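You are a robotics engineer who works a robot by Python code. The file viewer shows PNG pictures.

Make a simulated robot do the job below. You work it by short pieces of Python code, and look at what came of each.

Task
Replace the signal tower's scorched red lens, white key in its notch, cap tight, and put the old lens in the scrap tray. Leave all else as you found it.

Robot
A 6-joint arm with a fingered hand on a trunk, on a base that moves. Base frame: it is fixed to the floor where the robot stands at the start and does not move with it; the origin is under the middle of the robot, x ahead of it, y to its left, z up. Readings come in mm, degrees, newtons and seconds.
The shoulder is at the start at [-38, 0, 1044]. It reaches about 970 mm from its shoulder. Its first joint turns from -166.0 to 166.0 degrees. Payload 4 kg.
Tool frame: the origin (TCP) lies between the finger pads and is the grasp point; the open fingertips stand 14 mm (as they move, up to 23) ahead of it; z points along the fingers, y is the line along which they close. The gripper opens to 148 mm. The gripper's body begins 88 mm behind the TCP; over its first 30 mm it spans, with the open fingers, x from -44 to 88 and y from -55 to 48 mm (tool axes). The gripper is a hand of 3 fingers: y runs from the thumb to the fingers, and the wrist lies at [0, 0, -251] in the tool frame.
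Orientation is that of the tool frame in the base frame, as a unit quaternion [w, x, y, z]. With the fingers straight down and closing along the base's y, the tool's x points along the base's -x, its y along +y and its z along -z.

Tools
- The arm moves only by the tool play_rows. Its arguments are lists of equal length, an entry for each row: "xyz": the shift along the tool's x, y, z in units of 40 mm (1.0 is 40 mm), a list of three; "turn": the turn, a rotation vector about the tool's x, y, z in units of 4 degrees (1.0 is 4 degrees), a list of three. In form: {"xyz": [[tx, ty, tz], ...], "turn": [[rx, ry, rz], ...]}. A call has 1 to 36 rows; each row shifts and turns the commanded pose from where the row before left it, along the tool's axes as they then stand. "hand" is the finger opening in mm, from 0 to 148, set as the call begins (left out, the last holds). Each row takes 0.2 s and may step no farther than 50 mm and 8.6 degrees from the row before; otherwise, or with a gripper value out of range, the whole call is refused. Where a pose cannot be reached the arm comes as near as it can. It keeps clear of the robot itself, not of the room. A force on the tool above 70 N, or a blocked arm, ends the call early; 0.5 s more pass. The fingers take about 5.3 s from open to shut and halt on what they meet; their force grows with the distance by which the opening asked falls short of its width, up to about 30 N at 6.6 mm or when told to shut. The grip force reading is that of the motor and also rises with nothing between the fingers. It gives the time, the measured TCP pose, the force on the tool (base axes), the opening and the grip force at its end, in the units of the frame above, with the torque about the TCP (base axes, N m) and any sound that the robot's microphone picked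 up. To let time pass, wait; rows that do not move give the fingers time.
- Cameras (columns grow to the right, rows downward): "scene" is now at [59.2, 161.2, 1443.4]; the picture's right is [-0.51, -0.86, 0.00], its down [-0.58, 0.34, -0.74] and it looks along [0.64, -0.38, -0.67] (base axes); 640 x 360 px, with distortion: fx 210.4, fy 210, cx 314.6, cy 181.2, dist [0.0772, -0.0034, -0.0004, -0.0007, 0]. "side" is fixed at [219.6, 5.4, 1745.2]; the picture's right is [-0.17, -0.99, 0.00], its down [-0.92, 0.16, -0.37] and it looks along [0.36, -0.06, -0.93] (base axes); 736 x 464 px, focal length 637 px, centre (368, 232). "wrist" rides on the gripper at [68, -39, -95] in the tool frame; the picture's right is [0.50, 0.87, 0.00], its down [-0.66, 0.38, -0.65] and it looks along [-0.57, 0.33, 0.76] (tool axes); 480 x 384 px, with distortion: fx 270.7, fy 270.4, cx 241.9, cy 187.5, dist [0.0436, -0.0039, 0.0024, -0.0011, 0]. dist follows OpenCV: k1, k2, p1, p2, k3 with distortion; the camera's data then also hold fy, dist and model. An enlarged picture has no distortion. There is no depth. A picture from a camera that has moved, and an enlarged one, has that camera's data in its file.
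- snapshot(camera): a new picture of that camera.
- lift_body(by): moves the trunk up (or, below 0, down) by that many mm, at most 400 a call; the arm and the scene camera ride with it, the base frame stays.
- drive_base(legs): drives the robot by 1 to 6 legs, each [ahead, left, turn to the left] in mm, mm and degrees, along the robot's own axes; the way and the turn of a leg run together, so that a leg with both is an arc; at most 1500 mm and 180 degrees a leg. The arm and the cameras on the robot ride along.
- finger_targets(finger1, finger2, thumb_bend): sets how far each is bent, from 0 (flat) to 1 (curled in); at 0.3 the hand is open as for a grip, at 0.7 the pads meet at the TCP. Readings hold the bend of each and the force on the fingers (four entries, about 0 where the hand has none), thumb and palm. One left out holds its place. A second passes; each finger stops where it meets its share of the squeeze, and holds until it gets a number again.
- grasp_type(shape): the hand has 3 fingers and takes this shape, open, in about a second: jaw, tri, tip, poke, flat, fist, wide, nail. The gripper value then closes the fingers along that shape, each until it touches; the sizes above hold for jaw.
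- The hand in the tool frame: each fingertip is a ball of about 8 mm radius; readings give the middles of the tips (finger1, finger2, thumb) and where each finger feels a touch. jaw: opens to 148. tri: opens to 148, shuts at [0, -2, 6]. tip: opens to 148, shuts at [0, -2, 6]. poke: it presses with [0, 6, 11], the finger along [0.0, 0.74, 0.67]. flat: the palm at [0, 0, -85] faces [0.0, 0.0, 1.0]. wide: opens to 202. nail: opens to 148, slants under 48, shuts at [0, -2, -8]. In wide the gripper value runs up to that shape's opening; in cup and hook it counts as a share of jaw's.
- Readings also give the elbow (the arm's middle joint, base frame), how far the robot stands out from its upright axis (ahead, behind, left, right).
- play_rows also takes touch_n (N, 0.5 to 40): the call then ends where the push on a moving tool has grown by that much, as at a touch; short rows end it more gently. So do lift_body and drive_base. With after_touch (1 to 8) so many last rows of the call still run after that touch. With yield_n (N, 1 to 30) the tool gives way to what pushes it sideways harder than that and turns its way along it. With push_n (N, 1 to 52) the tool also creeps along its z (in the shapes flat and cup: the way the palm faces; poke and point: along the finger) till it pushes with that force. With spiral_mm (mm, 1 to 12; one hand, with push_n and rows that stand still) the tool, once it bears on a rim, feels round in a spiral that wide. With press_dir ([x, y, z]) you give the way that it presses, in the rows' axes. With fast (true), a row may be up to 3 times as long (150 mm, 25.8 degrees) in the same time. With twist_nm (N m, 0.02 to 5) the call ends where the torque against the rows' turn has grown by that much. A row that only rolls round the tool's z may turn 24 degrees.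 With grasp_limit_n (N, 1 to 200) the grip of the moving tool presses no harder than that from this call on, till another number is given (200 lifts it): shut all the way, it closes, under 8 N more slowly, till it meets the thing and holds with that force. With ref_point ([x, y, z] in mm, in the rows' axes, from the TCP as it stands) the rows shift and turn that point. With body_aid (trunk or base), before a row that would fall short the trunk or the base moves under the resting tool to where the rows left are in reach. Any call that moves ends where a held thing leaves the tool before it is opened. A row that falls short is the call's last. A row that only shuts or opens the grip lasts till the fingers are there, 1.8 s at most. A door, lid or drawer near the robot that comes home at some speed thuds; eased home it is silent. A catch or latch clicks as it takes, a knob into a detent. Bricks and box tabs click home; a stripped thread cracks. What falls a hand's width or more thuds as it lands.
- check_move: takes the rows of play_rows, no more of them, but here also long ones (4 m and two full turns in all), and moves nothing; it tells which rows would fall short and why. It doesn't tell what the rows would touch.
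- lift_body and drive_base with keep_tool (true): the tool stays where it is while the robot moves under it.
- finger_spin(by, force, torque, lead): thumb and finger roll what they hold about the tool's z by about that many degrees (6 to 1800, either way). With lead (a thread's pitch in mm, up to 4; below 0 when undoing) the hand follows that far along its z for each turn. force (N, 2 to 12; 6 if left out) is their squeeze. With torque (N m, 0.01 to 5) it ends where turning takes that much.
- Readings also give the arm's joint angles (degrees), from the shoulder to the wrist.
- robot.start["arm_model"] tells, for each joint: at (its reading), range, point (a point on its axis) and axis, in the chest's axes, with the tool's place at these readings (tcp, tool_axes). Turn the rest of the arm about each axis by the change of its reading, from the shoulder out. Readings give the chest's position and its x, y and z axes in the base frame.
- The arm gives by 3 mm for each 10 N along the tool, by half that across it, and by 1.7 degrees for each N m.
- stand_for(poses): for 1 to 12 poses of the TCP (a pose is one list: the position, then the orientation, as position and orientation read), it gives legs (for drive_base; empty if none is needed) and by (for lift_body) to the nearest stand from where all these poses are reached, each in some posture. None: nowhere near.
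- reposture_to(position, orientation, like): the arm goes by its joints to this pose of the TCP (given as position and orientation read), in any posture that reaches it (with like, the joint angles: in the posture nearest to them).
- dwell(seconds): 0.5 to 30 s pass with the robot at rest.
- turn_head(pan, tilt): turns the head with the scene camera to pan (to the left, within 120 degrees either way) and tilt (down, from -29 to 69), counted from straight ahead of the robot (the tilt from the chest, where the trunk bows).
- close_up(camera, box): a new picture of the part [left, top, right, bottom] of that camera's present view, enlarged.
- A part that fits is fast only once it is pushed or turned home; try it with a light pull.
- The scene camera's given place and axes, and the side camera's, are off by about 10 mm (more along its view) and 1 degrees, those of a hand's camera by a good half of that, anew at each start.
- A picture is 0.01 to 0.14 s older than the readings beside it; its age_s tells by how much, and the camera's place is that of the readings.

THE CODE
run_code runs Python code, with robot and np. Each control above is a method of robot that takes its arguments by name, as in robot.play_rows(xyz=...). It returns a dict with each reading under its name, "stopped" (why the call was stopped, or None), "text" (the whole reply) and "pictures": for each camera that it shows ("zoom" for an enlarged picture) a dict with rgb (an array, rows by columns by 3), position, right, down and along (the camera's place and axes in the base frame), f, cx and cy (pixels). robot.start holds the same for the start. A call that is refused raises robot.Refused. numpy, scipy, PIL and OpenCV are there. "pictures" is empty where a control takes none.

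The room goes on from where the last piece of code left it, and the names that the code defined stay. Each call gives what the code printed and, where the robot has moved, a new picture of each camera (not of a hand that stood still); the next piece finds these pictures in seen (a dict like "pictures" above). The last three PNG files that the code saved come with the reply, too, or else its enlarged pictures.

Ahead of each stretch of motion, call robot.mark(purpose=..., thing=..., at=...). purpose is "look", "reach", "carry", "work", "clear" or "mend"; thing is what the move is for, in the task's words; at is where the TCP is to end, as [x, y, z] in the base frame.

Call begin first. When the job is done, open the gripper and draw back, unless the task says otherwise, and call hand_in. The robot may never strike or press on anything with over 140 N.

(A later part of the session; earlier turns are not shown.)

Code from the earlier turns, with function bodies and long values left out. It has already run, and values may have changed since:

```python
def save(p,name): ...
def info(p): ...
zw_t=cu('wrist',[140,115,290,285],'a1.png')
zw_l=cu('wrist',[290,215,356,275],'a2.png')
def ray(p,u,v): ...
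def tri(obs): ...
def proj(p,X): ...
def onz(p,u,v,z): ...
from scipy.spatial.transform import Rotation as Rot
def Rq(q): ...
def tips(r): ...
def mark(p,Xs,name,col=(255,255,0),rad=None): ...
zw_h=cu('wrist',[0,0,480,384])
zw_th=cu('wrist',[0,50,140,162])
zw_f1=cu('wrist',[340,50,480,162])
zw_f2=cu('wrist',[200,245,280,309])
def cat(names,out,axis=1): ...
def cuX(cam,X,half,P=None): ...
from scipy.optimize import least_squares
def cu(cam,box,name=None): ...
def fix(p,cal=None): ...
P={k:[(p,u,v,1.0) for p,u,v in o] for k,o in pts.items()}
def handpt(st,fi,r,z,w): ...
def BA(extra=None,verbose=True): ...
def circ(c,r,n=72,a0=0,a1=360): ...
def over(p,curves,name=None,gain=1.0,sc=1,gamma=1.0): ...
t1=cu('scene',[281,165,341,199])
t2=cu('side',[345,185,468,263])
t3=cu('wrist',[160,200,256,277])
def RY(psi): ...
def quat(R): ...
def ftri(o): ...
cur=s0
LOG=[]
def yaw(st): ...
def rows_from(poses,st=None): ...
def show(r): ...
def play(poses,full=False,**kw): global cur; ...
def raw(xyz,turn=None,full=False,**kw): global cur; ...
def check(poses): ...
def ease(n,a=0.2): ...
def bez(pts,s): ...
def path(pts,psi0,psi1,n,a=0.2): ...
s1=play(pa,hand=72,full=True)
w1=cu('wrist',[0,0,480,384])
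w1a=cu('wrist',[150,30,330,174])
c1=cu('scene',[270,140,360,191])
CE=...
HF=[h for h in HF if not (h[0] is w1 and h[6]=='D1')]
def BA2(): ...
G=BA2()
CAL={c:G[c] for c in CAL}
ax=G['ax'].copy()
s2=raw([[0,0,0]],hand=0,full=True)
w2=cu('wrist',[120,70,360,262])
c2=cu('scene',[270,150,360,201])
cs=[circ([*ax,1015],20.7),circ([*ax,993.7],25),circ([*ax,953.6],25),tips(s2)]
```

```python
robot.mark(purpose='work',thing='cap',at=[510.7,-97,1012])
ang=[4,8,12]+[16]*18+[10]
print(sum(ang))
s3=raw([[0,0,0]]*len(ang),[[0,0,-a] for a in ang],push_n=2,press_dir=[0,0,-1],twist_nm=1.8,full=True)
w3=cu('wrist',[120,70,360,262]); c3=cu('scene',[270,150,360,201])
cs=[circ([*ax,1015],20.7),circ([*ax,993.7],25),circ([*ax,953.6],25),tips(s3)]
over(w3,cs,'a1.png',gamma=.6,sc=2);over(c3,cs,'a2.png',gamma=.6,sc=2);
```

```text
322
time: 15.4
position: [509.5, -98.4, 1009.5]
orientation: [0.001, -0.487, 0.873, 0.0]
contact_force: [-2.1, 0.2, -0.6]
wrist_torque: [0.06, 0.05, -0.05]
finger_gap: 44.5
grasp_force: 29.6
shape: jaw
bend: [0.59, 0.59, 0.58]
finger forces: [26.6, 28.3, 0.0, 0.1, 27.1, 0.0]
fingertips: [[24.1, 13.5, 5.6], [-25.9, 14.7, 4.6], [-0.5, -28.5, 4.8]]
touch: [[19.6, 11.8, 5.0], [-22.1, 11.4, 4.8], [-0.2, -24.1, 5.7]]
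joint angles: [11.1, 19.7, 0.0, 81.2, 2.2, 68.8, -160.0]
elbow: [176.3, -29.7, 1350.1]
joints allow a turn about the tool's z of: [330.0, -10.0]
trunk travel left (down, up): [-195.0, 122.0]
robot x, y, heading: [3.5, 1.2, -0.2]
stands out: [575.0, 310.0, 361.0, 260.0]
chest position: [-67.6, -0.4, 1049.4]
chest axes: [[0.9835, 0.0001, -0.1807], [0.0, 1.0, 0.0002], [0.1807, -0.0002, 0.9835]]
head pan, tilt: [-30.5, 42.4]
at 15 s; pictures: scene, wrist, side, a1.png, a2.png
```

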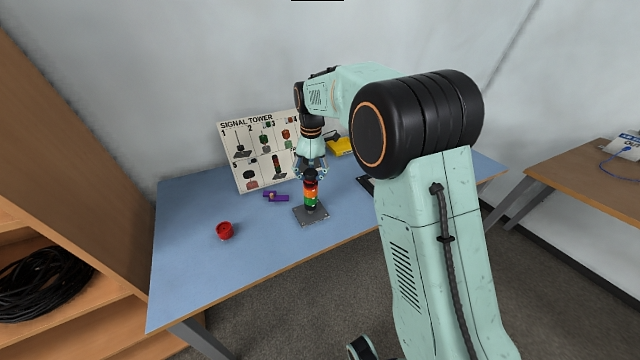

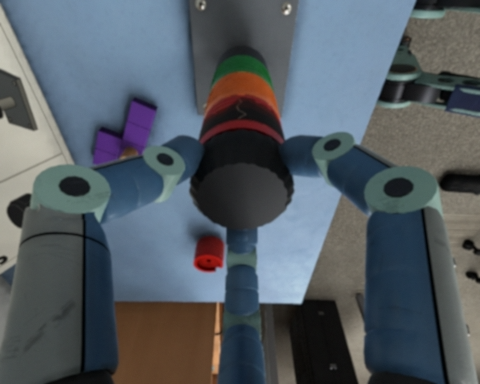

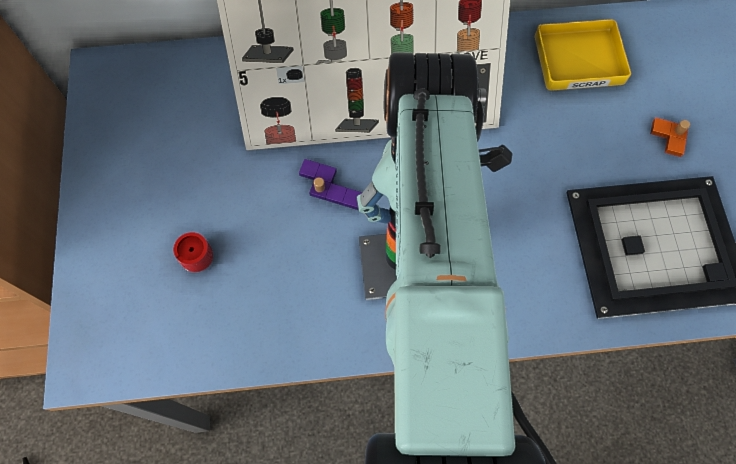

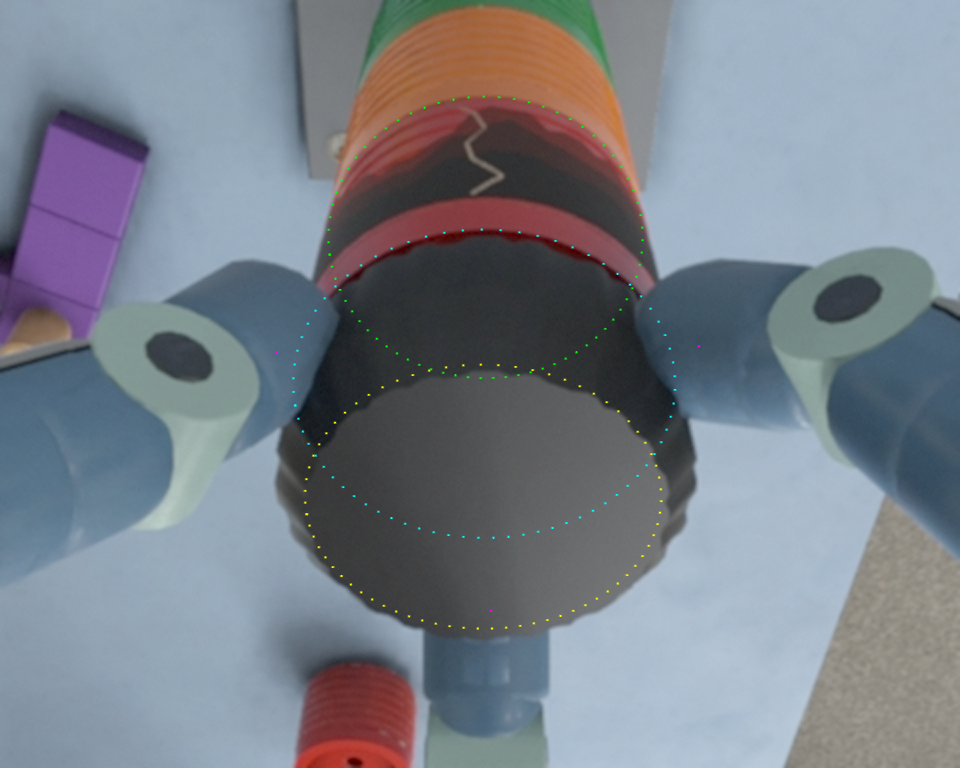

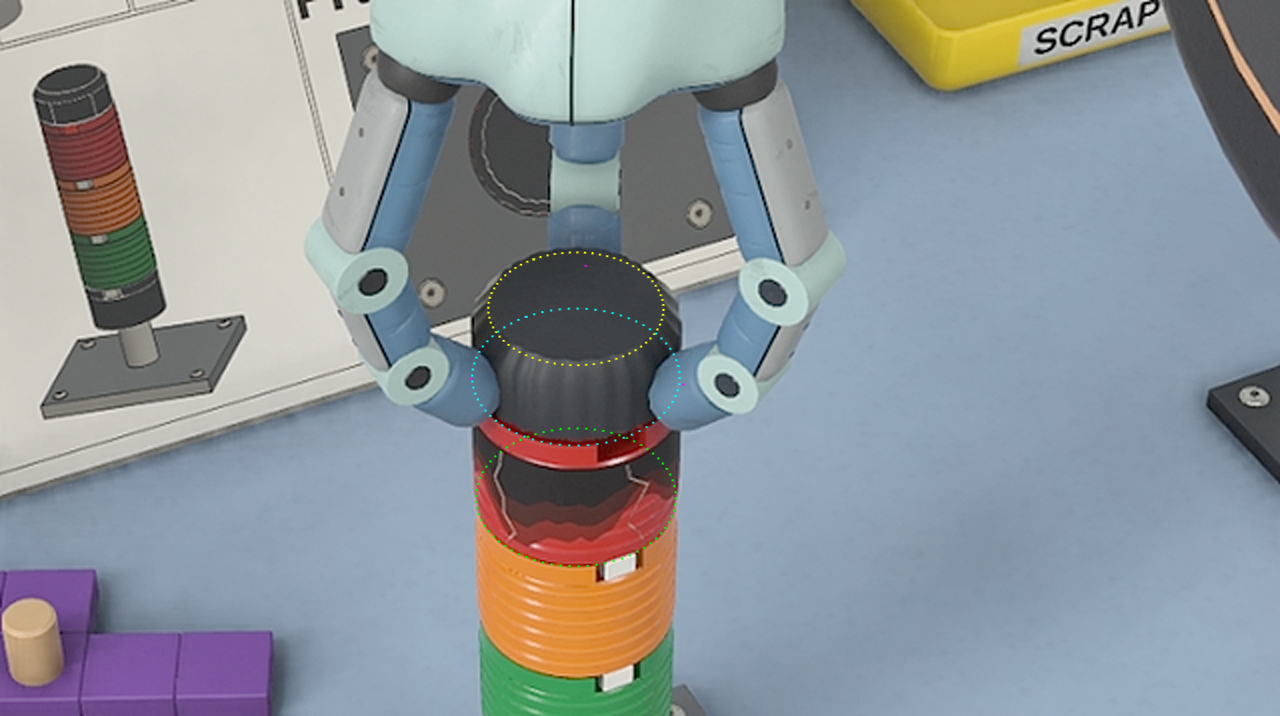

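```python
s4=raw([[0,0,-1]]*4+[[0,0,-2]]*3,touch_n=4,full=True)
```

```text
time: 16.5
position: [509.4, -98.4, 1009.3]
orientation: [0.001, -0.486, 0.874, 0.0]
contact_force: [-0.9, -0.5, -0.4]
wrist_torque: [0.0, 0.06, -0.04]
finger_gap: 44.5
grasp_force: 30.1
shape: jaw
bend: [0.59, 0.59, 0.58]
finger forces: [26.2, 28.5, 0.0, 0.0, 28.2, 0.0]
fingertips: [[24.1, 13.5, 5.6], [-25.9, 14.7, 4.6], [-0.5, -28.5, 4.8]]
touch: [[21.0, 12.0, 4.4], [-22.3, 12.0, 5.4], [0.1, -23.7, 3.9]]
joint angles: [11.1, 19.7, 0.0, 81.2, 2.3, 68.8, -160.0]
elbow: [176.3, -29.7, 1350.1]
joints allow a turn about the tool's z of: [330.0, -10.0]
trunk travel left (down, up): [-195.0, 122.0]
robot x, y, heading: [3.5, 1.2, -0.2]
stands out: [575.0, 310.0, 362.0, 260.0]
chest position: [-67.7, -0.2, 1049.4]
chest axes: [[0.9836, 0.0, -0.1806], [0.0, 1.0, 0.0001], [0.1806, 0.0, 0.9836]]
head pan, tilt: [-30.5, 42.4]
stopped in row 3: the force on the tool changed by as much as was asked; the commanded pose now lies on the row's line, as far along as the tool got
at 16 s; pictures: scene, wrist, side
```

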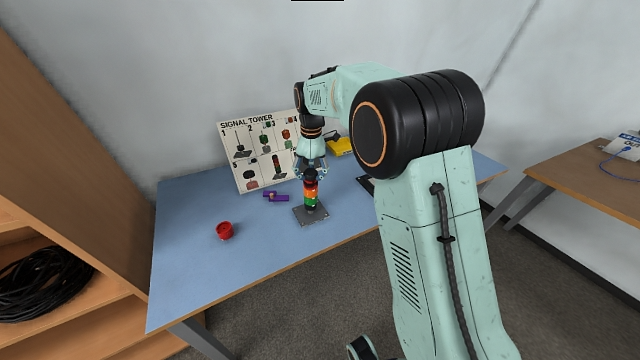

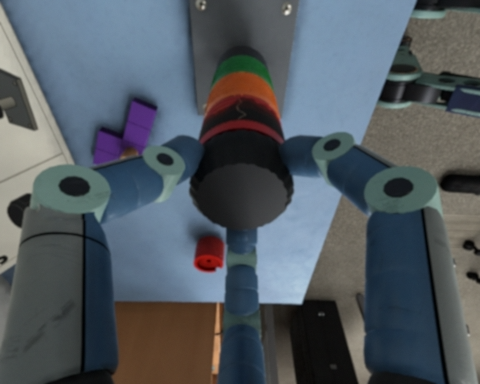

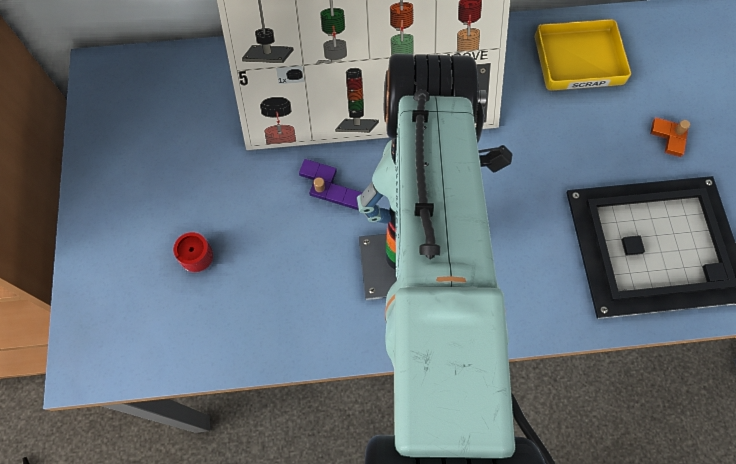

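```python
robot.mark(purpose='work',thing='cap',at=[510,-98,1011])
back=[10]+[24]*12+[16,8]; print(sum(back))
raw([[0,0,0]]*(len(back)+1),[[0,0,0]]+[[0,0,a] for a in back],hand=60)
s5=raw([[0,0,0]],hand=0)
w5=cu('wrist',[120,70,360,262])
ang=[6,12]+[20]*14+[16,8]; print(sum(ang))
s6=raw([[0,0,0]]*len(ang),[[0,0,-a] for a in ang],push_n=3,press_dir=[0,0,-1],twist_nm=1.5,full=True)
w6=cu('wrist',[120,70,360,262]); c6=cu('scene',[270,150,360,201])
cs=[circ([*ax,1015],20.7),circ([*ax,993.7],25),circ([*ax,953.6],25),tips(cur)]
over(w6,cs,'a1.png',gamma=.6,sc=2);over(c6,cs,'a2.png',gamma=.6,sc=2);
```

```text
322
t 20.8 pos [510.0, -98.3, 1009.8] yaw 96.2 z-axis [-0.003 -0.003 -1.   ] F [0.9, -0.5, -0.2] M [0.01, 0.0, 0.02] gap 61.1 grip 0.0 stopped None
   J [10.9, 19.9, 0.0, 80.9, 1.9, 69.1, 162.4] tips [[33.5, 19.6, 5.6], [-33.6, 18.7, 6.1], [-0.3, -38.2, 5.6]] ff [0.0, 0.1, 0.0, 0.0, 0.0, 0.0]
t 22.8 pos [510.0, -98.2, 1009.0] yaw 96.3 z-axis [-0.004 -0.002 -1.   ] F [-0.7, 1.3, -0.1] M [0.04, 0.03, -0.04] gap 46.5 grip 30.0 stopped None
   J [10.9, 20.0, 0.0, 80.9, 1.9, 69.1, 162.2] tips [[25.1, 14.8, 5.4], [-25.3, 14.7, 5.1], [0.3, -27.7, 4.9]] ff [24.9, 26.6, 0.1, 0.0, 26.5, 0.1]
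322
time: 26.9
position: [510.1, -97.3, 1010.3]
orientation: [-0.002, -0.489, 0.873, 0.003]
contact_force: [-4.2, 2.4, -3.6]
wrist_torque: [0.06, 0.02, -0.06]
finger_gap: 46.1
grasp_force: 29.4
shape: jaw
bend: [0.59, 0.59, 0.58]
finger forces: [26.3, 27.7, 0.1, 0.0, 26.1, 0.0]
fingertips: [[25.1, 14.8, 5.4], [-26.0, 14.7, 4.9], [0.3, -27.7, 4.9]]
touch: [[20.9, 10.0, 5.0], [-22.7, 12.8, 4.9], [0.1, -24.0, 4.4]]
joint angles: [11.1, 19.9, 0.0, 80.8, 2.2, 69.4, -160.2]
elbow: [177.6, -30.9, 1347.0]
joints allow a turn about the tool's z of: [330.0, -10.0]
trunk travel left (down, up): [-195.0, 122.0]
robot x, y, heading: [3.5, 1.2, -0.2]
stands out: [576.0, 310.0, 362.0, 260.0]
chest position: [-67.7, -0.1, 1049.4]
chest axes: [[0.9836, 0.0, -0.1806], [0.0, 1.0, -0.0001], [0.1806, 0.0001, 0.9836]]
head pan, tilt: [-30.5, 42.4]
at 27 s; pictures: scene, wrist, side, a1.png, a2.png
```

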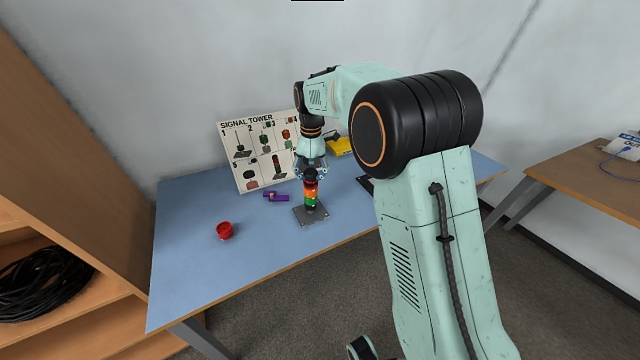

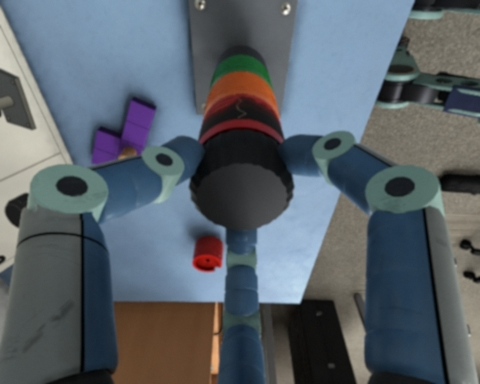

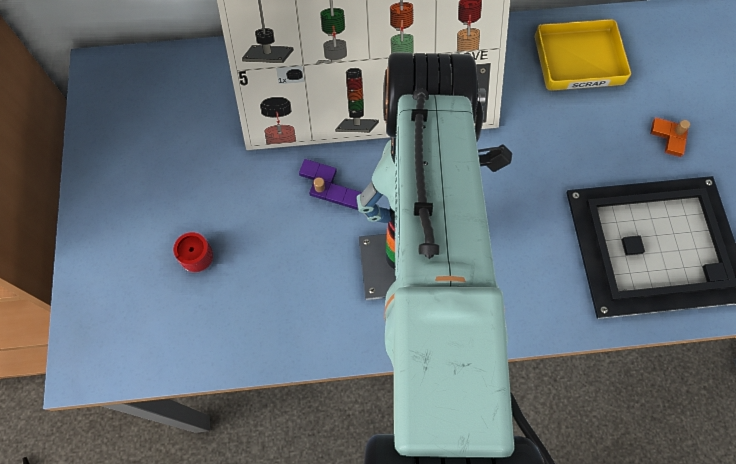

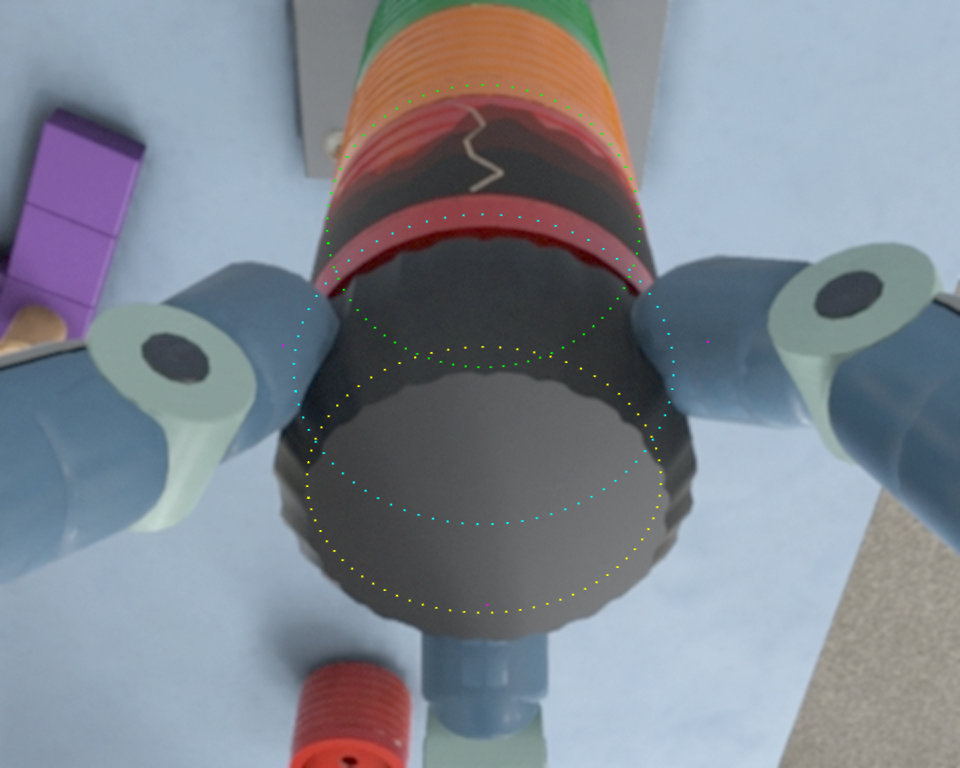

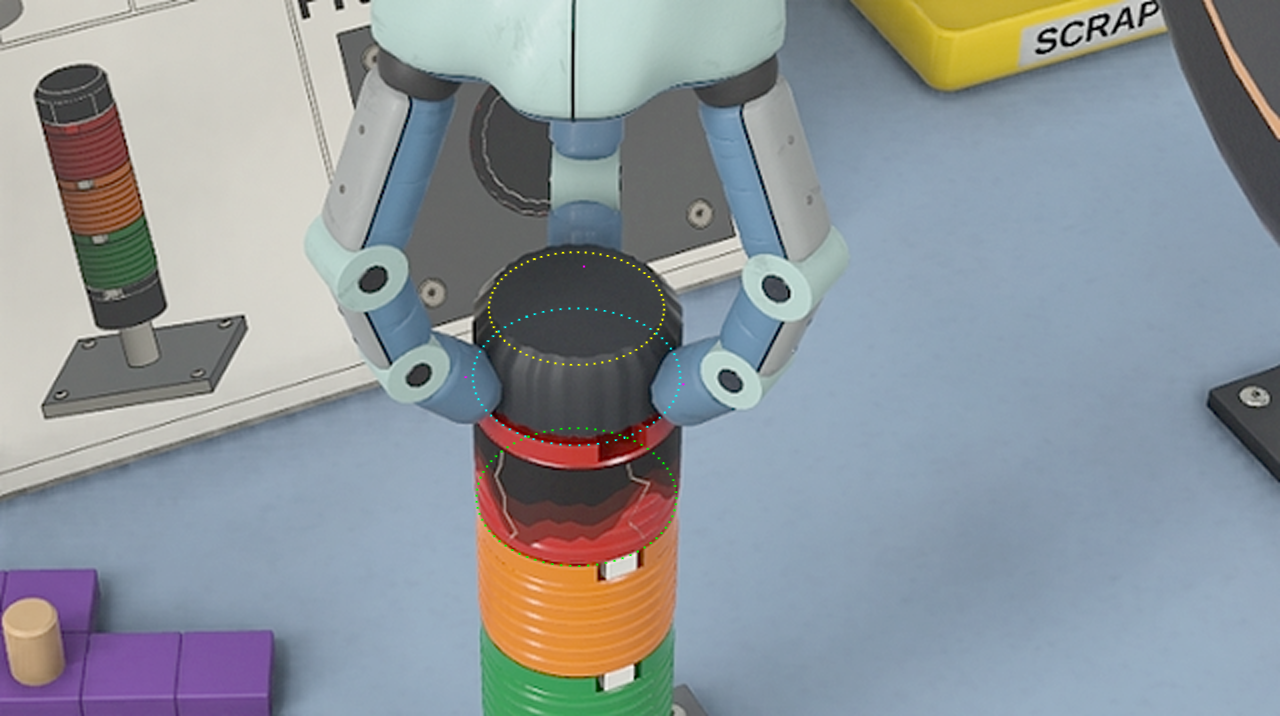

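```python
def unscrew():
    raw([[0,0,0]]*(len(back)+1),[[0,0,0]]+[[0,0,a] for a in back],hand=60)
    raw([[0,0,0]],hand=0)
    return raw([[0,0,0]]*len(ang),[[0,0,-a] for a in ang],push_n=3,press_dir=[0,0,-1],twist_nm=1.5,full=True)
robot.mark(purpose='work',thing='cap',at=[510,-98,1012])
s7=unscrew()
w7=cu('wrist',[120,70,360,262]); c7=cu('scene',[270,150,360,201])
cs=[circ([*ax,1015],20.7),circ([*ax,993.7],25),circ([*ax,953.6],25),tips(cur)]
over(c7,cs,'a2.png',gamma=.6,sc=2);
```

```text
t 32.1 pos [510.7, -97.3, 1010.3] yaw 96.1 z-axis [-0.003 -0.    -1.   ] F [-0.6, -0.5, 0.2] M [0.02, 0.06, -0.05] gap 59.2 grip 0.0 stopped None
   J [11.0, 19.8, 0.0, 80.8, 2.1, 69.2, 162.3] tips [[33.2, 18.5, 5.7], [-32.5, 19.5, 5.4], [0.7, -38.0, 6.3]] ff [0.1, 0.0, 0.0, 0.0, 0.0, 0.1]
t 34.0 pos [509.5, -96.3, 1010.3] yaw 96.1 z-axis [-0.003  0.003 -1.   ] F [-0.6, 0.5, 0.1] M [0.02, 0.0, -0.04] gap 44.8 grip 29.6 stopped None
   J [11.0, 19.9, 0.0, 80.9, 2.2, 69.2, 162.4] tips [[25.5, 15.5, 4.9], [-25.3, 14.6, 4.4], [-0.1, -27.9, 5.4]] ff [26.0, 26.4, 0.0, 0.0, 25.7, 0.1]
time: 38.1
position: [510.0, -97.1, 1010.5]
orientation: [-0.001, -0.486, 0.874, 0.001]
contact_force: [-1.1, 1.1, -3.6]
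wrist_torque: [-0.01, -0.04, -0.04]
finger_gap: 44.5
grasp_force: 29.9
shape: jaw
bend: [0.59, 0.59, 0.58]
finger forces: [28.2, 27.8, 0.1, 0.1, 26.4, 0.0]
fingertips: [[25.5, 15.5, 4.4], [-25.3, 14.6, 4.4], [0.3, -29.1, 5.5]]
touch: [[21.3, 12.5, 4.5], [-21.1, 13.0, 5.5], [-0.3, -24.0, 4.8]]
joint angles: [11.0, 19.8, 0.0, 80.8, 2.1, 69.3, -159.6]
elbow: [177.6, -30.9, 1347.0]
joints allow a turn about the tool's z of: [330.0, -10.0]
trunk travel left (down, up): [-195.0, 122.0]
robot x, y, heading: [3.5, 1.2, -0.2]
stands out: [576.0, 309.0, 362.0, 260.0]
chest position: [-67.4, -0.2, 1049.4]
chest axes: [[0.9835, 0.0, -0.1809], [0.0, 1.0, 0.0], [0.1809, 0.0, 0.9835]]
head pan, tilt: [-30.5, 42.4]
at 38 s; pictures: scene, wrist, side, a2.png
```

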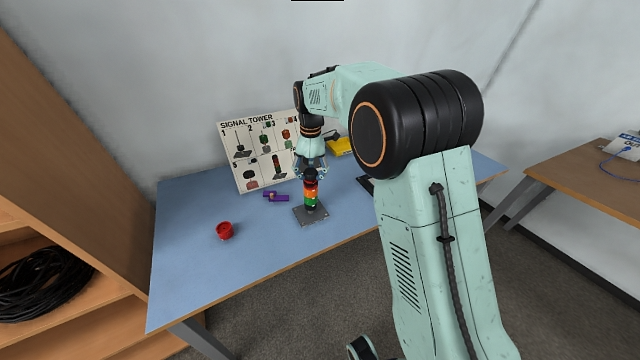

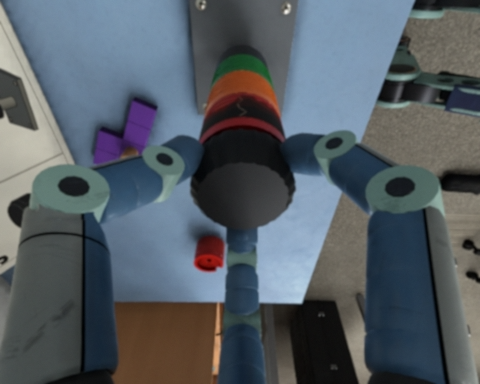

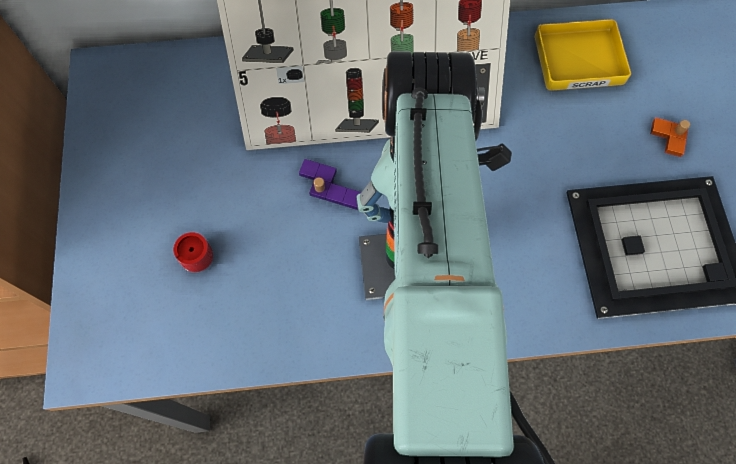

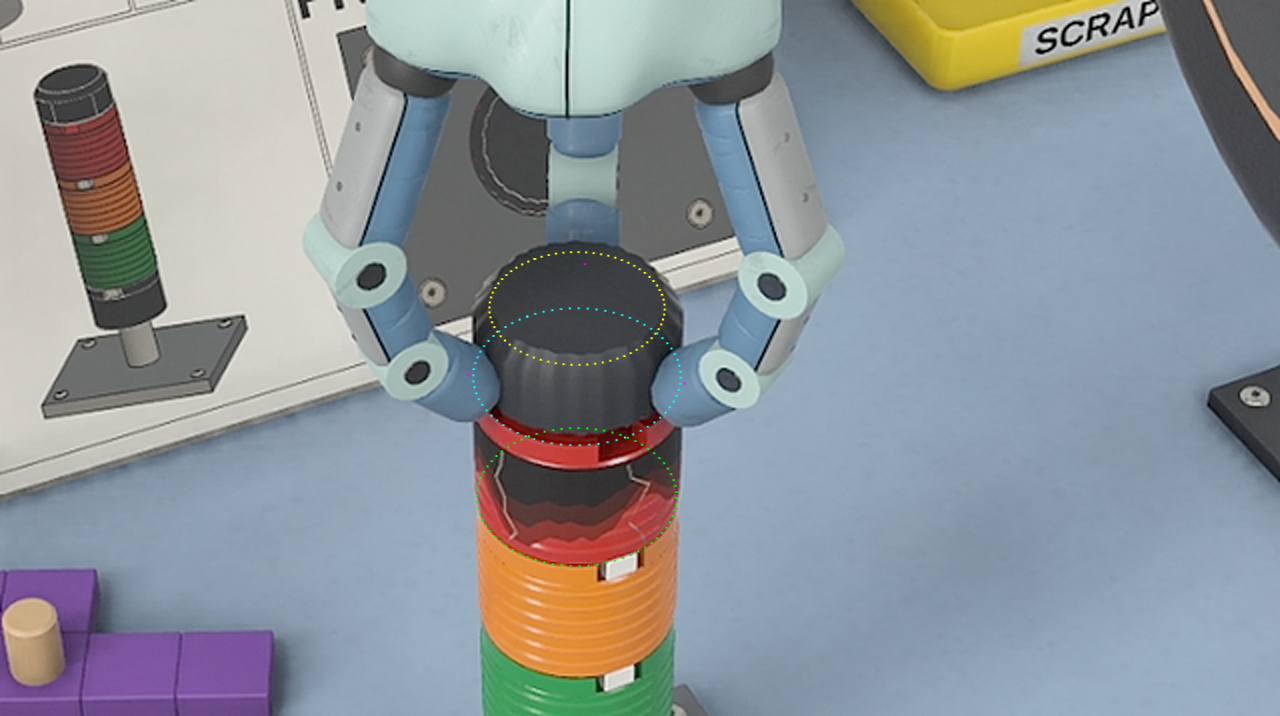

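```python
nstroke=3
robot.mark(purpose='work',thing='cap',at=[510,-97,1015])
for i in range(3):
    z0=cur['position'][2]
    s8=unscrew(); nstroke+=1
    if s8['stopped'] or s8['position'][2]>z0+3 or s8['contact_force'][2]>-1.5: break
print(nstroke)
w8=cu('wrist',[120,70,360,262]); c8=cu('scene',[270,150,360,201])
cs=[circ([*ax,1015],20.7),circ([*ax,993.7],25),circ([*ax,953.6],25),tips(cur)]
over(c8,cs,'a2.png',gamma=.6,sc=2);
```

```text
t 42.9 pos [511.2, -98.0, 1013.4] yaw 96.2 z-axis [ 0.001  0.002 -1.   ] F [-0.5, 0.5, -0.5] M [0.01, -0.02, 0.02] gap 61.0 grip 0.1 stopped None
   J [11.1, 19.6, 0.0, 80.8, 2.1, 69.3, 162.2] tips [[33.6, 18.5, 6.2], [-32.8, 19.1, 6.3], [0.0, -38.6, 5.1]] ff [0.1, 0.1, 0.0, 0.0, 0.0, 0.1]
t 44.2 pos [509.8, -97.3, 1012.8] yaw 96.2 z-axis [ 0. -0. -1.] F [-0.4, 0.1, 1.1] M [0.01, -0.04, 0.04] gap 46.1 grip 30.0 stopped None
   J [11.1, 19.7, 0.0, 80.9, 2.2, 69.2, 162.1] tips [[25.1, 16.1, 5.1], [-26.9, 15.5, 4.8], [0.4, -29.6, 4.2]] ff [24.5, 26.4, 0.1, 0.1, 25.3, 0.0]
time: 48.4
position: [510.8, -98.0, 1022.1]
orientation: [-0.002, -0.486, 0.874, 0.0]
contact_force: [0.2, -0.7, 0.2]
wrist_torque: [0.03, -0.01, 0.03]
finger_gap: 45.9
grasp_force: 29.5
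shape: jaw
bend: [0.59, 0.59, 0.57]
finger forces: [26.6, 27.9, 0.1, 0.0, 27.4, 0.0]
fingertips: [[25.4, 13.0, 4.2], [-26.9, 15.5, 4.8], [0.4, -29.6, 4.2]]
touch: [[20.0, 12.6, 5.4], [-22.0, 11.8, 5.4], [1.0, -25.2, 4.8]]
joint angles: [11.0, 19.5, 0.0, 79.4, 2.0, 71.0, -159.6]
elbow: [175.8, -33.1, 1350.4]
joints allow a turn about the tool's z of: [330.0, -10.0]
trunk travel left (down, up): [-195.0, 122.0]
robot x, y, heading: [3.5, 1.2, -0.2]
stands out: [577.0, 310.0, 362.0, 260.0]
chest position: [-67.7, -0.2, 1049.4]
chest axes: [[0.9836, 0.0, -0.1806], [0.0, 1.0, 0.0], [0.1806, 0.0, 0.9836]]
head pan, tilt: [-30.5, 42.4]
4
at 48 s; pictures: scene, wrist, side, a2.png
```

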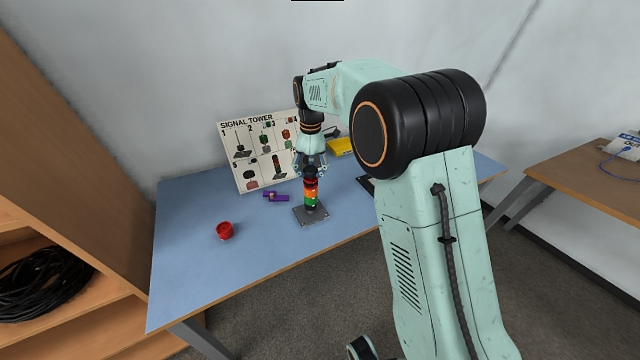

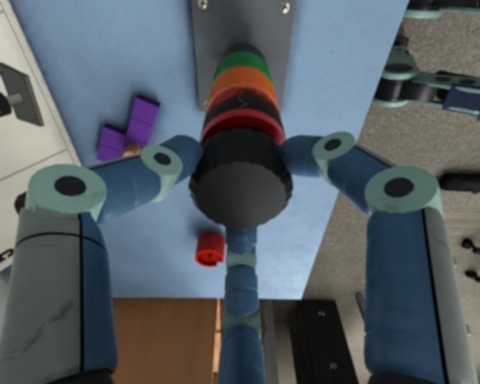

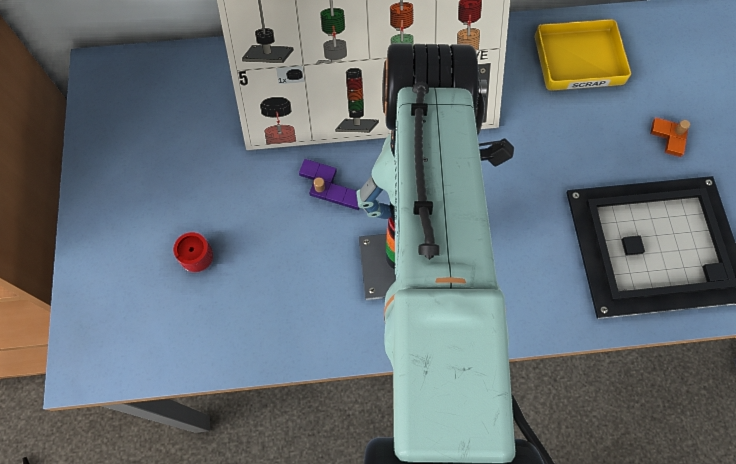

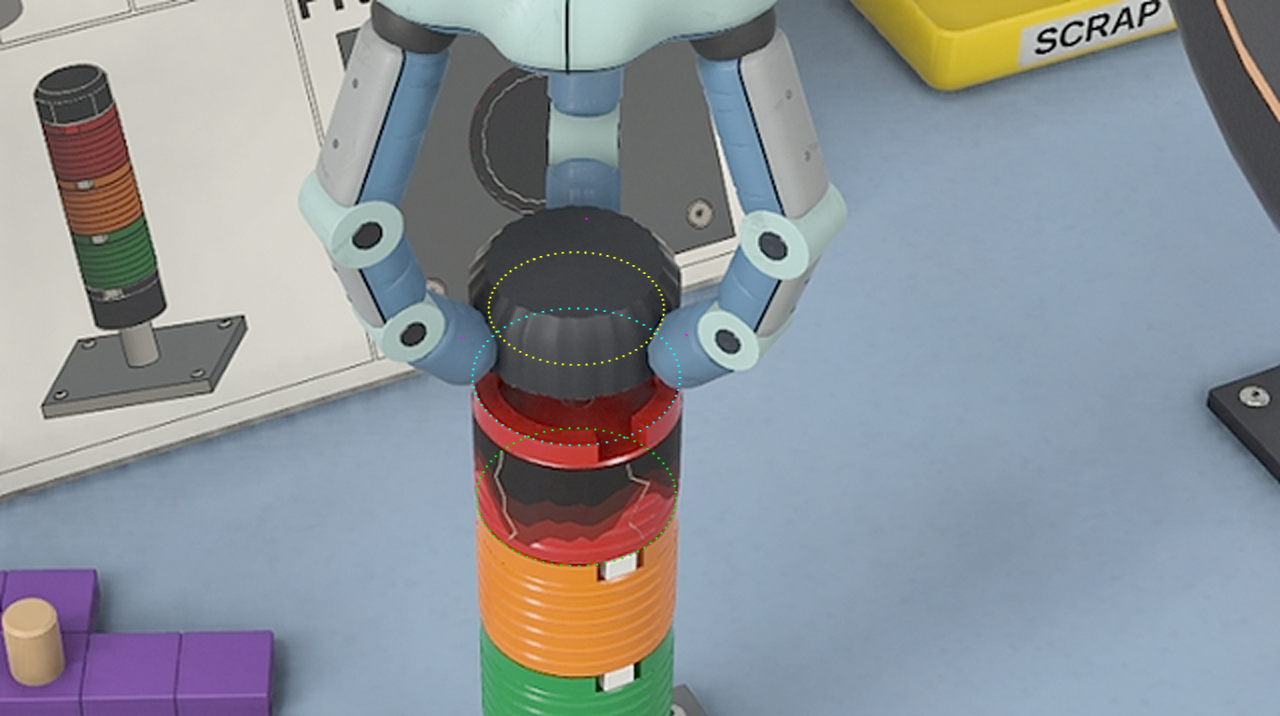

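```python
CP=np.array([510.3,-97.6,1022.3]); CR=RY(58.2)
def cst(): return {'position':CP,'orientation':quat(CR)}
def play(poses,full=False,**kw):
    global cur,CP,CR
    xyz,turn=rows_from(poses,cst())
    r=robot.play_rows(xyz=xyz,turn=turn,**kw); cur=r; LOG.append(r)
    CP=np.array(poses[-1][0],float); CR=poses[-1][1]
    print(r['text']) if full else show(r)
    if r['stopped'] or 'push_n' in kw: CP[2]=r['position'][2]
    print('   meas-cmd',(np.array(r['position'])-CP).round(1),np.degrees(Rot.from_matrix(Rq(r['orientation'])@CR.T).as_rotvec()).round(2))
    return r
def check(poses):
    xyz,turn=rows_from(poses,cst()); print(robot.check_move(xyz=xyz,turn=turn)['text'])
def vert(zs,xy=None,R=None):
    xy=CP[:2] if xy is None else xy
    return [(np.array([*xy,z]),CR if R is None else R) for z in zs]
capxy=np.array([480.,-270.])
pa=vert([1027,1037])+path([[*CP[:2],1037],[*CP[:2],1075],[*capxy,1100],[*capxy,960],[*capxy,828]],58.2,10,13,0.2)
print([p.round(0).tolist() for p,R in pa])
check(pa)
robot.mark(purpose='carry',thing='cap',at=[480,-270,815])
play(pa)
if not cur['stopped']:
    s9=play(vert(np.arange(826,806,-2.)),touch_n=3,full=True)
w9=cu('wrist',[120,70,360,262]); over(w9,[],'a1.png',gamma=.6,sc=2);
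```

```text
[[510.0, -98.0, 1027.0], [510.0, -98.0, 1037.0], [510.0, -99.0, 1043.0], [507.0, -115.0, 1055.0], [502.0, -146.0, 1062.0], [496.0, -180.0, 1058.0], [491.0, -210.0, 1043.0], [486.0, -234.0, 1018.0], [483.0, -251.0, 989.0], [482.0, -261.0, 956.0], [481.0, -266.0, 922.0], [480.0, -269.0, 888.0], [480.0, -270.0, 854.0], [480.0, -270.0, 835.0], [480.0, -270.0, 828.0]]
every row is in reach
fingertips at the last pose, as now bent (base frame): [[453.0, -260.0, 822.0], [503.0, -250.0, 822.0], [485.0, -298.0, 822.0]]
t 52.5 pos [479.1, -270.6, 825.9] yaw 9.9 z-axis [-0.001  0.006 -1.   ] F [0.2, 0.8, 0.8] M [-0.02, -0.02, 0.0] gap 45.9 grip 30.1 stopped None
   J [28.3, 37.3, 0.0, 84.4, 6.7, 49.6, -132.1] tips [[25.4, 13.0, 4.2], [-26.9, 15.5, 4.8], [0.4, -29.6, 4.2]] ff [26.7, 27.7, 0.0, 0.1, 27.4, 0.0]
   meas-cmd [-0.9 -0.6 -2.1] [ 0.34  0.03 -0.13]
time: 54.6
position: [480.9, -270.3, 814.5]
orientation: [0.0, -0.086, 0.996, 0.003]
contact_force: [-0.4, -0.4, 0.3]
wrist_torque: [0.0, -0.05, 0.02]
finger_gap: 46.0
grasp_force: 29.9
shape: jaw
bend: [0.59, 0.59, 0.57]
finger forces: [25.8, 27.8, 0.0, 0.1, 28.5, 0.0]
fingertips: [[25.4, 13.0, 4.2], [-26.2, 13.8, 5.1], [0.4, -29.6, 4.2]]
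touch: [[20.1, 13.0, 4.8], [-22.9, 11.3, 4.5], [2.2, -24.6, 4.4]]
joint angles: [28.2, 38.5, 0.0, 84.2, 6.8, 48.5, -132.1]
elbow: [239.1, -124.5, 1267.3]
joints allow a turn about the tool's z of: [300.0, -40.0]
trunk travel left (down, up): [-195.0, 122.0]
robot x, y, heading: [3.5, 1.2, -0.2]
stands out: [540.0, 310.0, 362.0, 343.0]
chest position: [-67.8, -0.2, 1049.4]
chest axes: [[0.9836, 0.0, -0.1805], [0.0, 1.0, 0.0], [0.1805, 0.0, 0.9836]]
head pan, tilt: [-30.5, 42.4]
stopped in row 8: the force on the tool changed by as much as was asked; the commanded pose now lies on the row's line, as far along as the tool got
   meas-cmd [ 0.9 -0.3  0. ] [ 0.34  0.03 -0.13]
at 55 s; pictures: scene, wrist, side, a1.png
```

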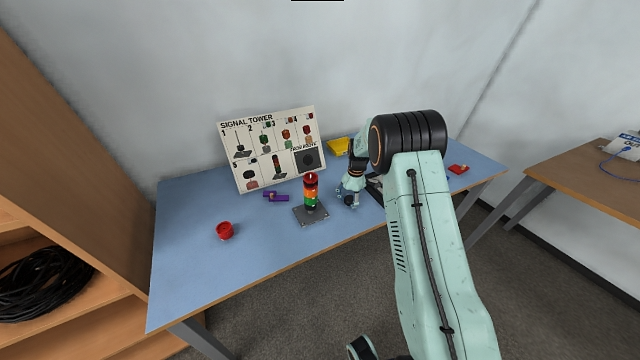

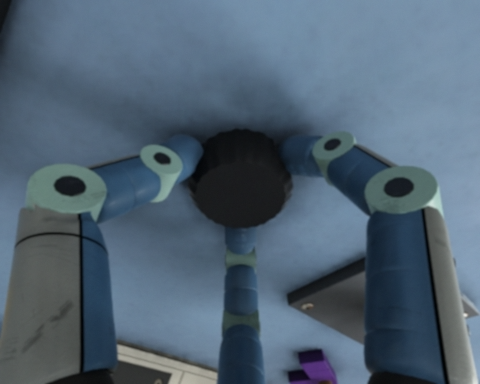

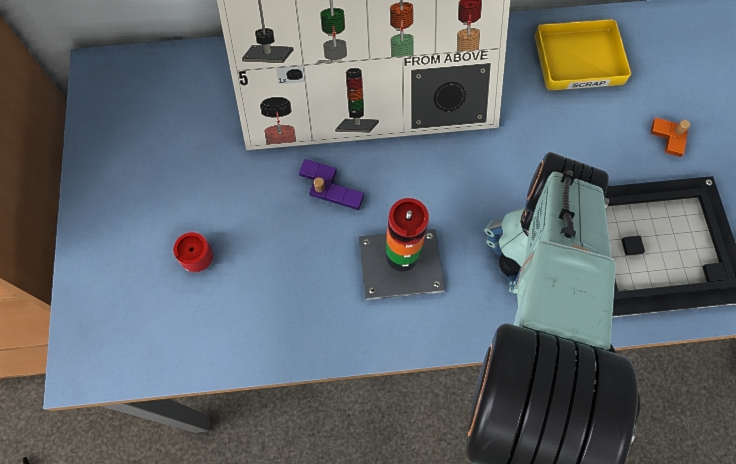

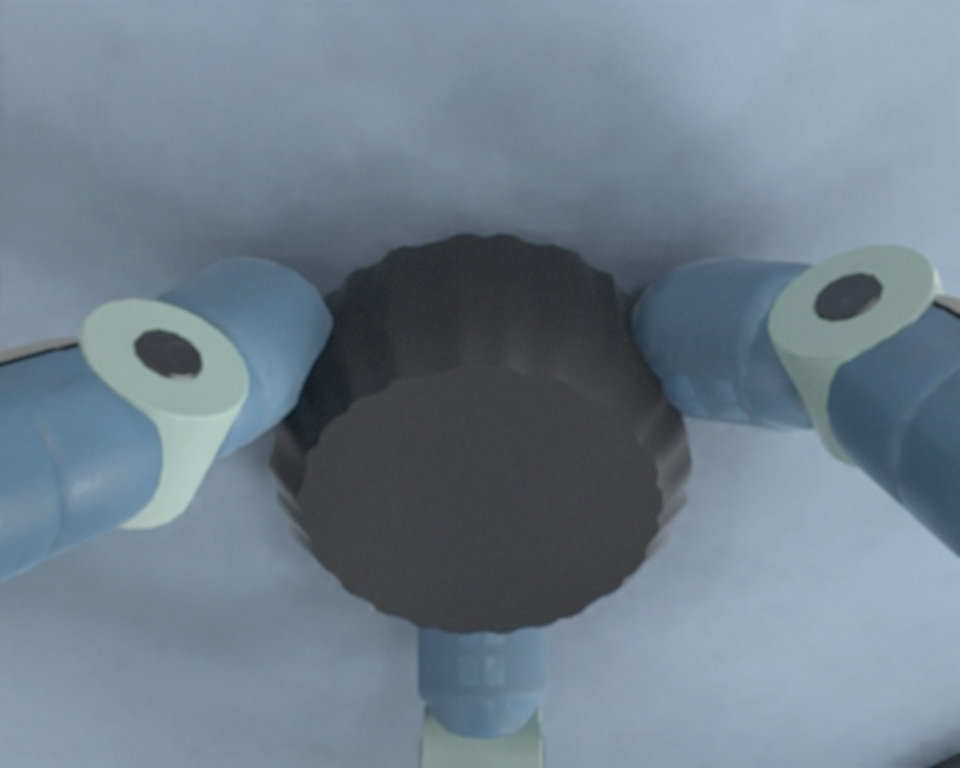

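```python
t4=cu('scene',[281,165,341,199]); t5=cu('side',[345,185,468,263])
cs=[circ([*ax,993.7],25),circ([*ax,953.6],25),circ([*ax,1000],3)]
over(t4,cs,'a1.png',gamma=.7,sc=2);over(t5,cs,'a2.png',gamma=.7,sc=2);
for k in ['key1','key2','key3']: d=G[k][:2]-ax; print(np.degrees(np.arctan2(d[1],d[0])))
d=(G['scrFL']+G['scrFR']-G['scrBL']-G['scrBR']); print('plate',np.degrees(np.arctan2(d[1],d[0])))
d=(G['scrFL']-G['scrFR']+G['scrBL']-G['scrBR']); print('plate',np.degrees(np.arctan2(d[1],d[0]))+90)
```

```text
175.97410324319333
176.10774001700042
175.8302464504398
plate 176.0563101766034
plate 175.95476991381113
at 55 s; pictures: a1.png, a2.png
```

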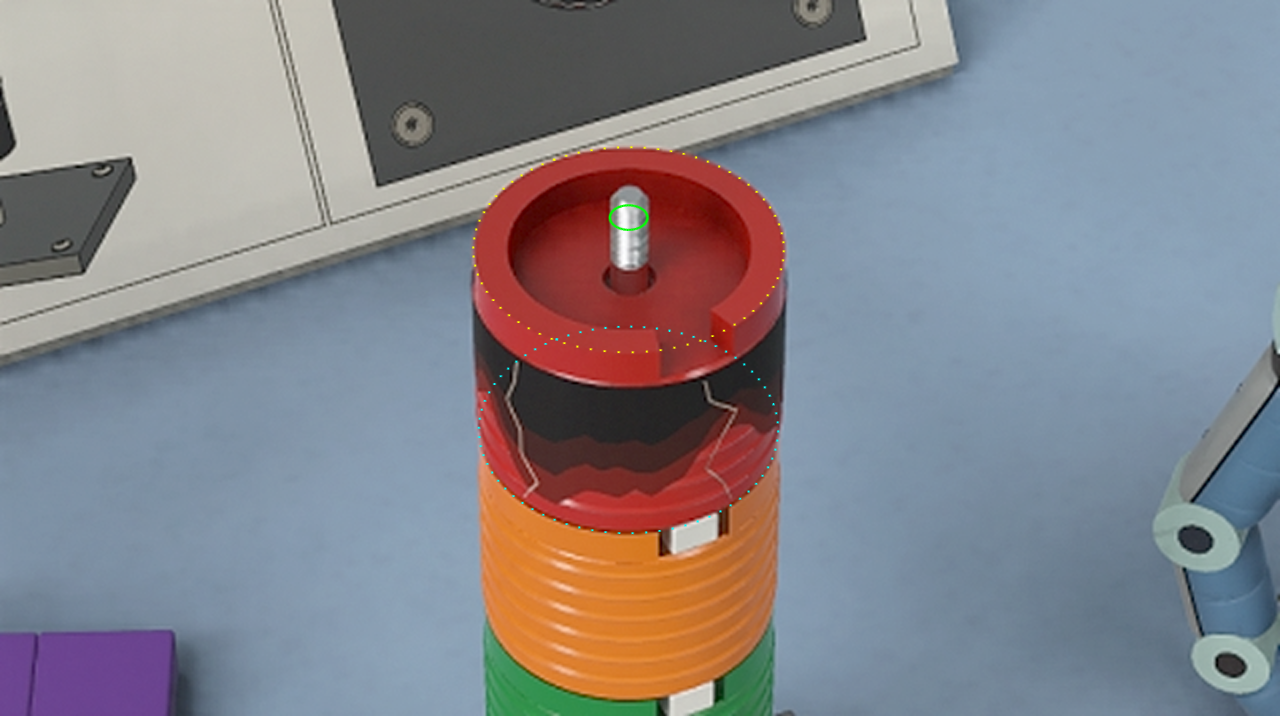

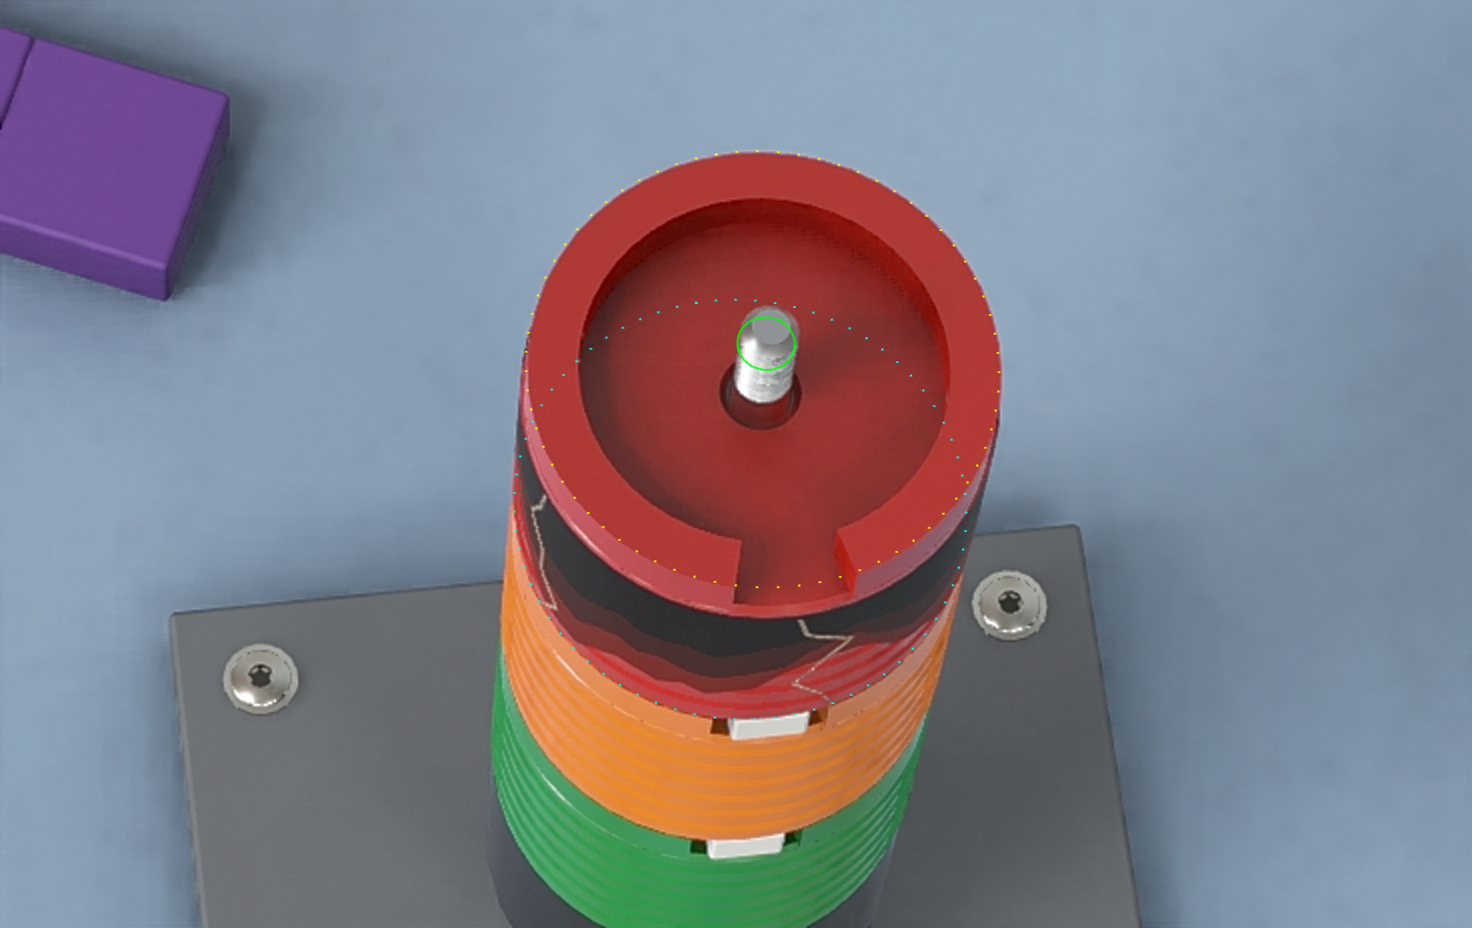

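```python
capgrip=(CP.copy(),10)
robot.mark(purpose='clear',thing='cap',at=[480,-270,850])
play(vert([CP[2]]),hand=64)
axr=np.array([510.4,-97.4])
pa=path([CP,[*capxy,1000],[*capxy,1120],[*axr,1090],[*axr,1026]],10,-34,12,0.2)+vert([1016,1005,995,987,983],axr,RY(-34))
print([p.round(0).tolist() for p,R in pa])
robot.mark(purpose='reach',thing='scorched red lens',at=[*axr,983])
s10=play(pa)
w10=cu('wrist',[120,70,360,262]); 
cs=[circ([*ax,993.7],25),circ([*ax,953.6],25),circ([*ax,1004.5],1.8)]
over(w10,cs,'a1.png',gamma=.7,sc=2);
```

```text
t 55.9 pos [480.8, -270.4, 814.8] yaw 9.9 z-axis [-0.     0.004 -1.   ] F [-0.5, -0.9, 0.8] M [-0.04, 0.0, -0.03] gap 65.9 grip 0.0 stopped None
   J [28.2, 38.5, 0.0, 84.2, 6.7, 48.5, -132.1] tips [[35.1, 20.3, 5.4], [-38.4, 21.8, 5.1], [-1.1, -40.9, 5.7]] ff [0.0, 0.0, 0.1, 0.0, 1.0, 0.1]
   meas-cmd [ 0.8 -0.4  0.3] [ 0.23  0.02 -0.13]
[[480.0, -270.0, 823.0], [480.0, -270.0, 849.0], [480.0, -269.0, 891.0], [481.0, -267.0, 933.0], [482.0, -261.0, 974.0], [484.0, -248.0, 1014.0], [488.0, -226.0, 1049.0], [494.0, -191.0, 1070.0], [501.0, -150.0, 1073.0], [508.0, -113.0, 1056.0], [510.0, -99.0, 1035.0], [510.0, -97.0, 1026.0], [510.0, -97.0, 1016.0], [510.0, -97.0, 1005.0], [510.0, -97.0, 995.0], [510.0, -97.0, 987.0], [510.0, -97.0, 983.0]]
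t 59.8 pos [512.0, -96.2, 982.7] yaw -33.8 z-axis [ 0.003 -0.003 -1.   ] F [0.0, 0.1, -0.8] M [-0.02, -0.02, -0.01] gap 64.4 grip 0.1 stopped None
   J [10.8, 21.1, 0.0, 83.5, 2.1, 65.0, -67.6] tips [[35.0, 19.8, 5.4], [-34.3, 19.5, 5.2], [-1.1, -40.9, 5.7]] ff [0.0, 0.0, 0.1, 0.0, 0.1, 0.1]
   meas-cmd [ 1.6  1.2 -0.3] [-0.18 -0.19  0.17]
at 60 s; pictures: scene, wrist, side, a1.png
```

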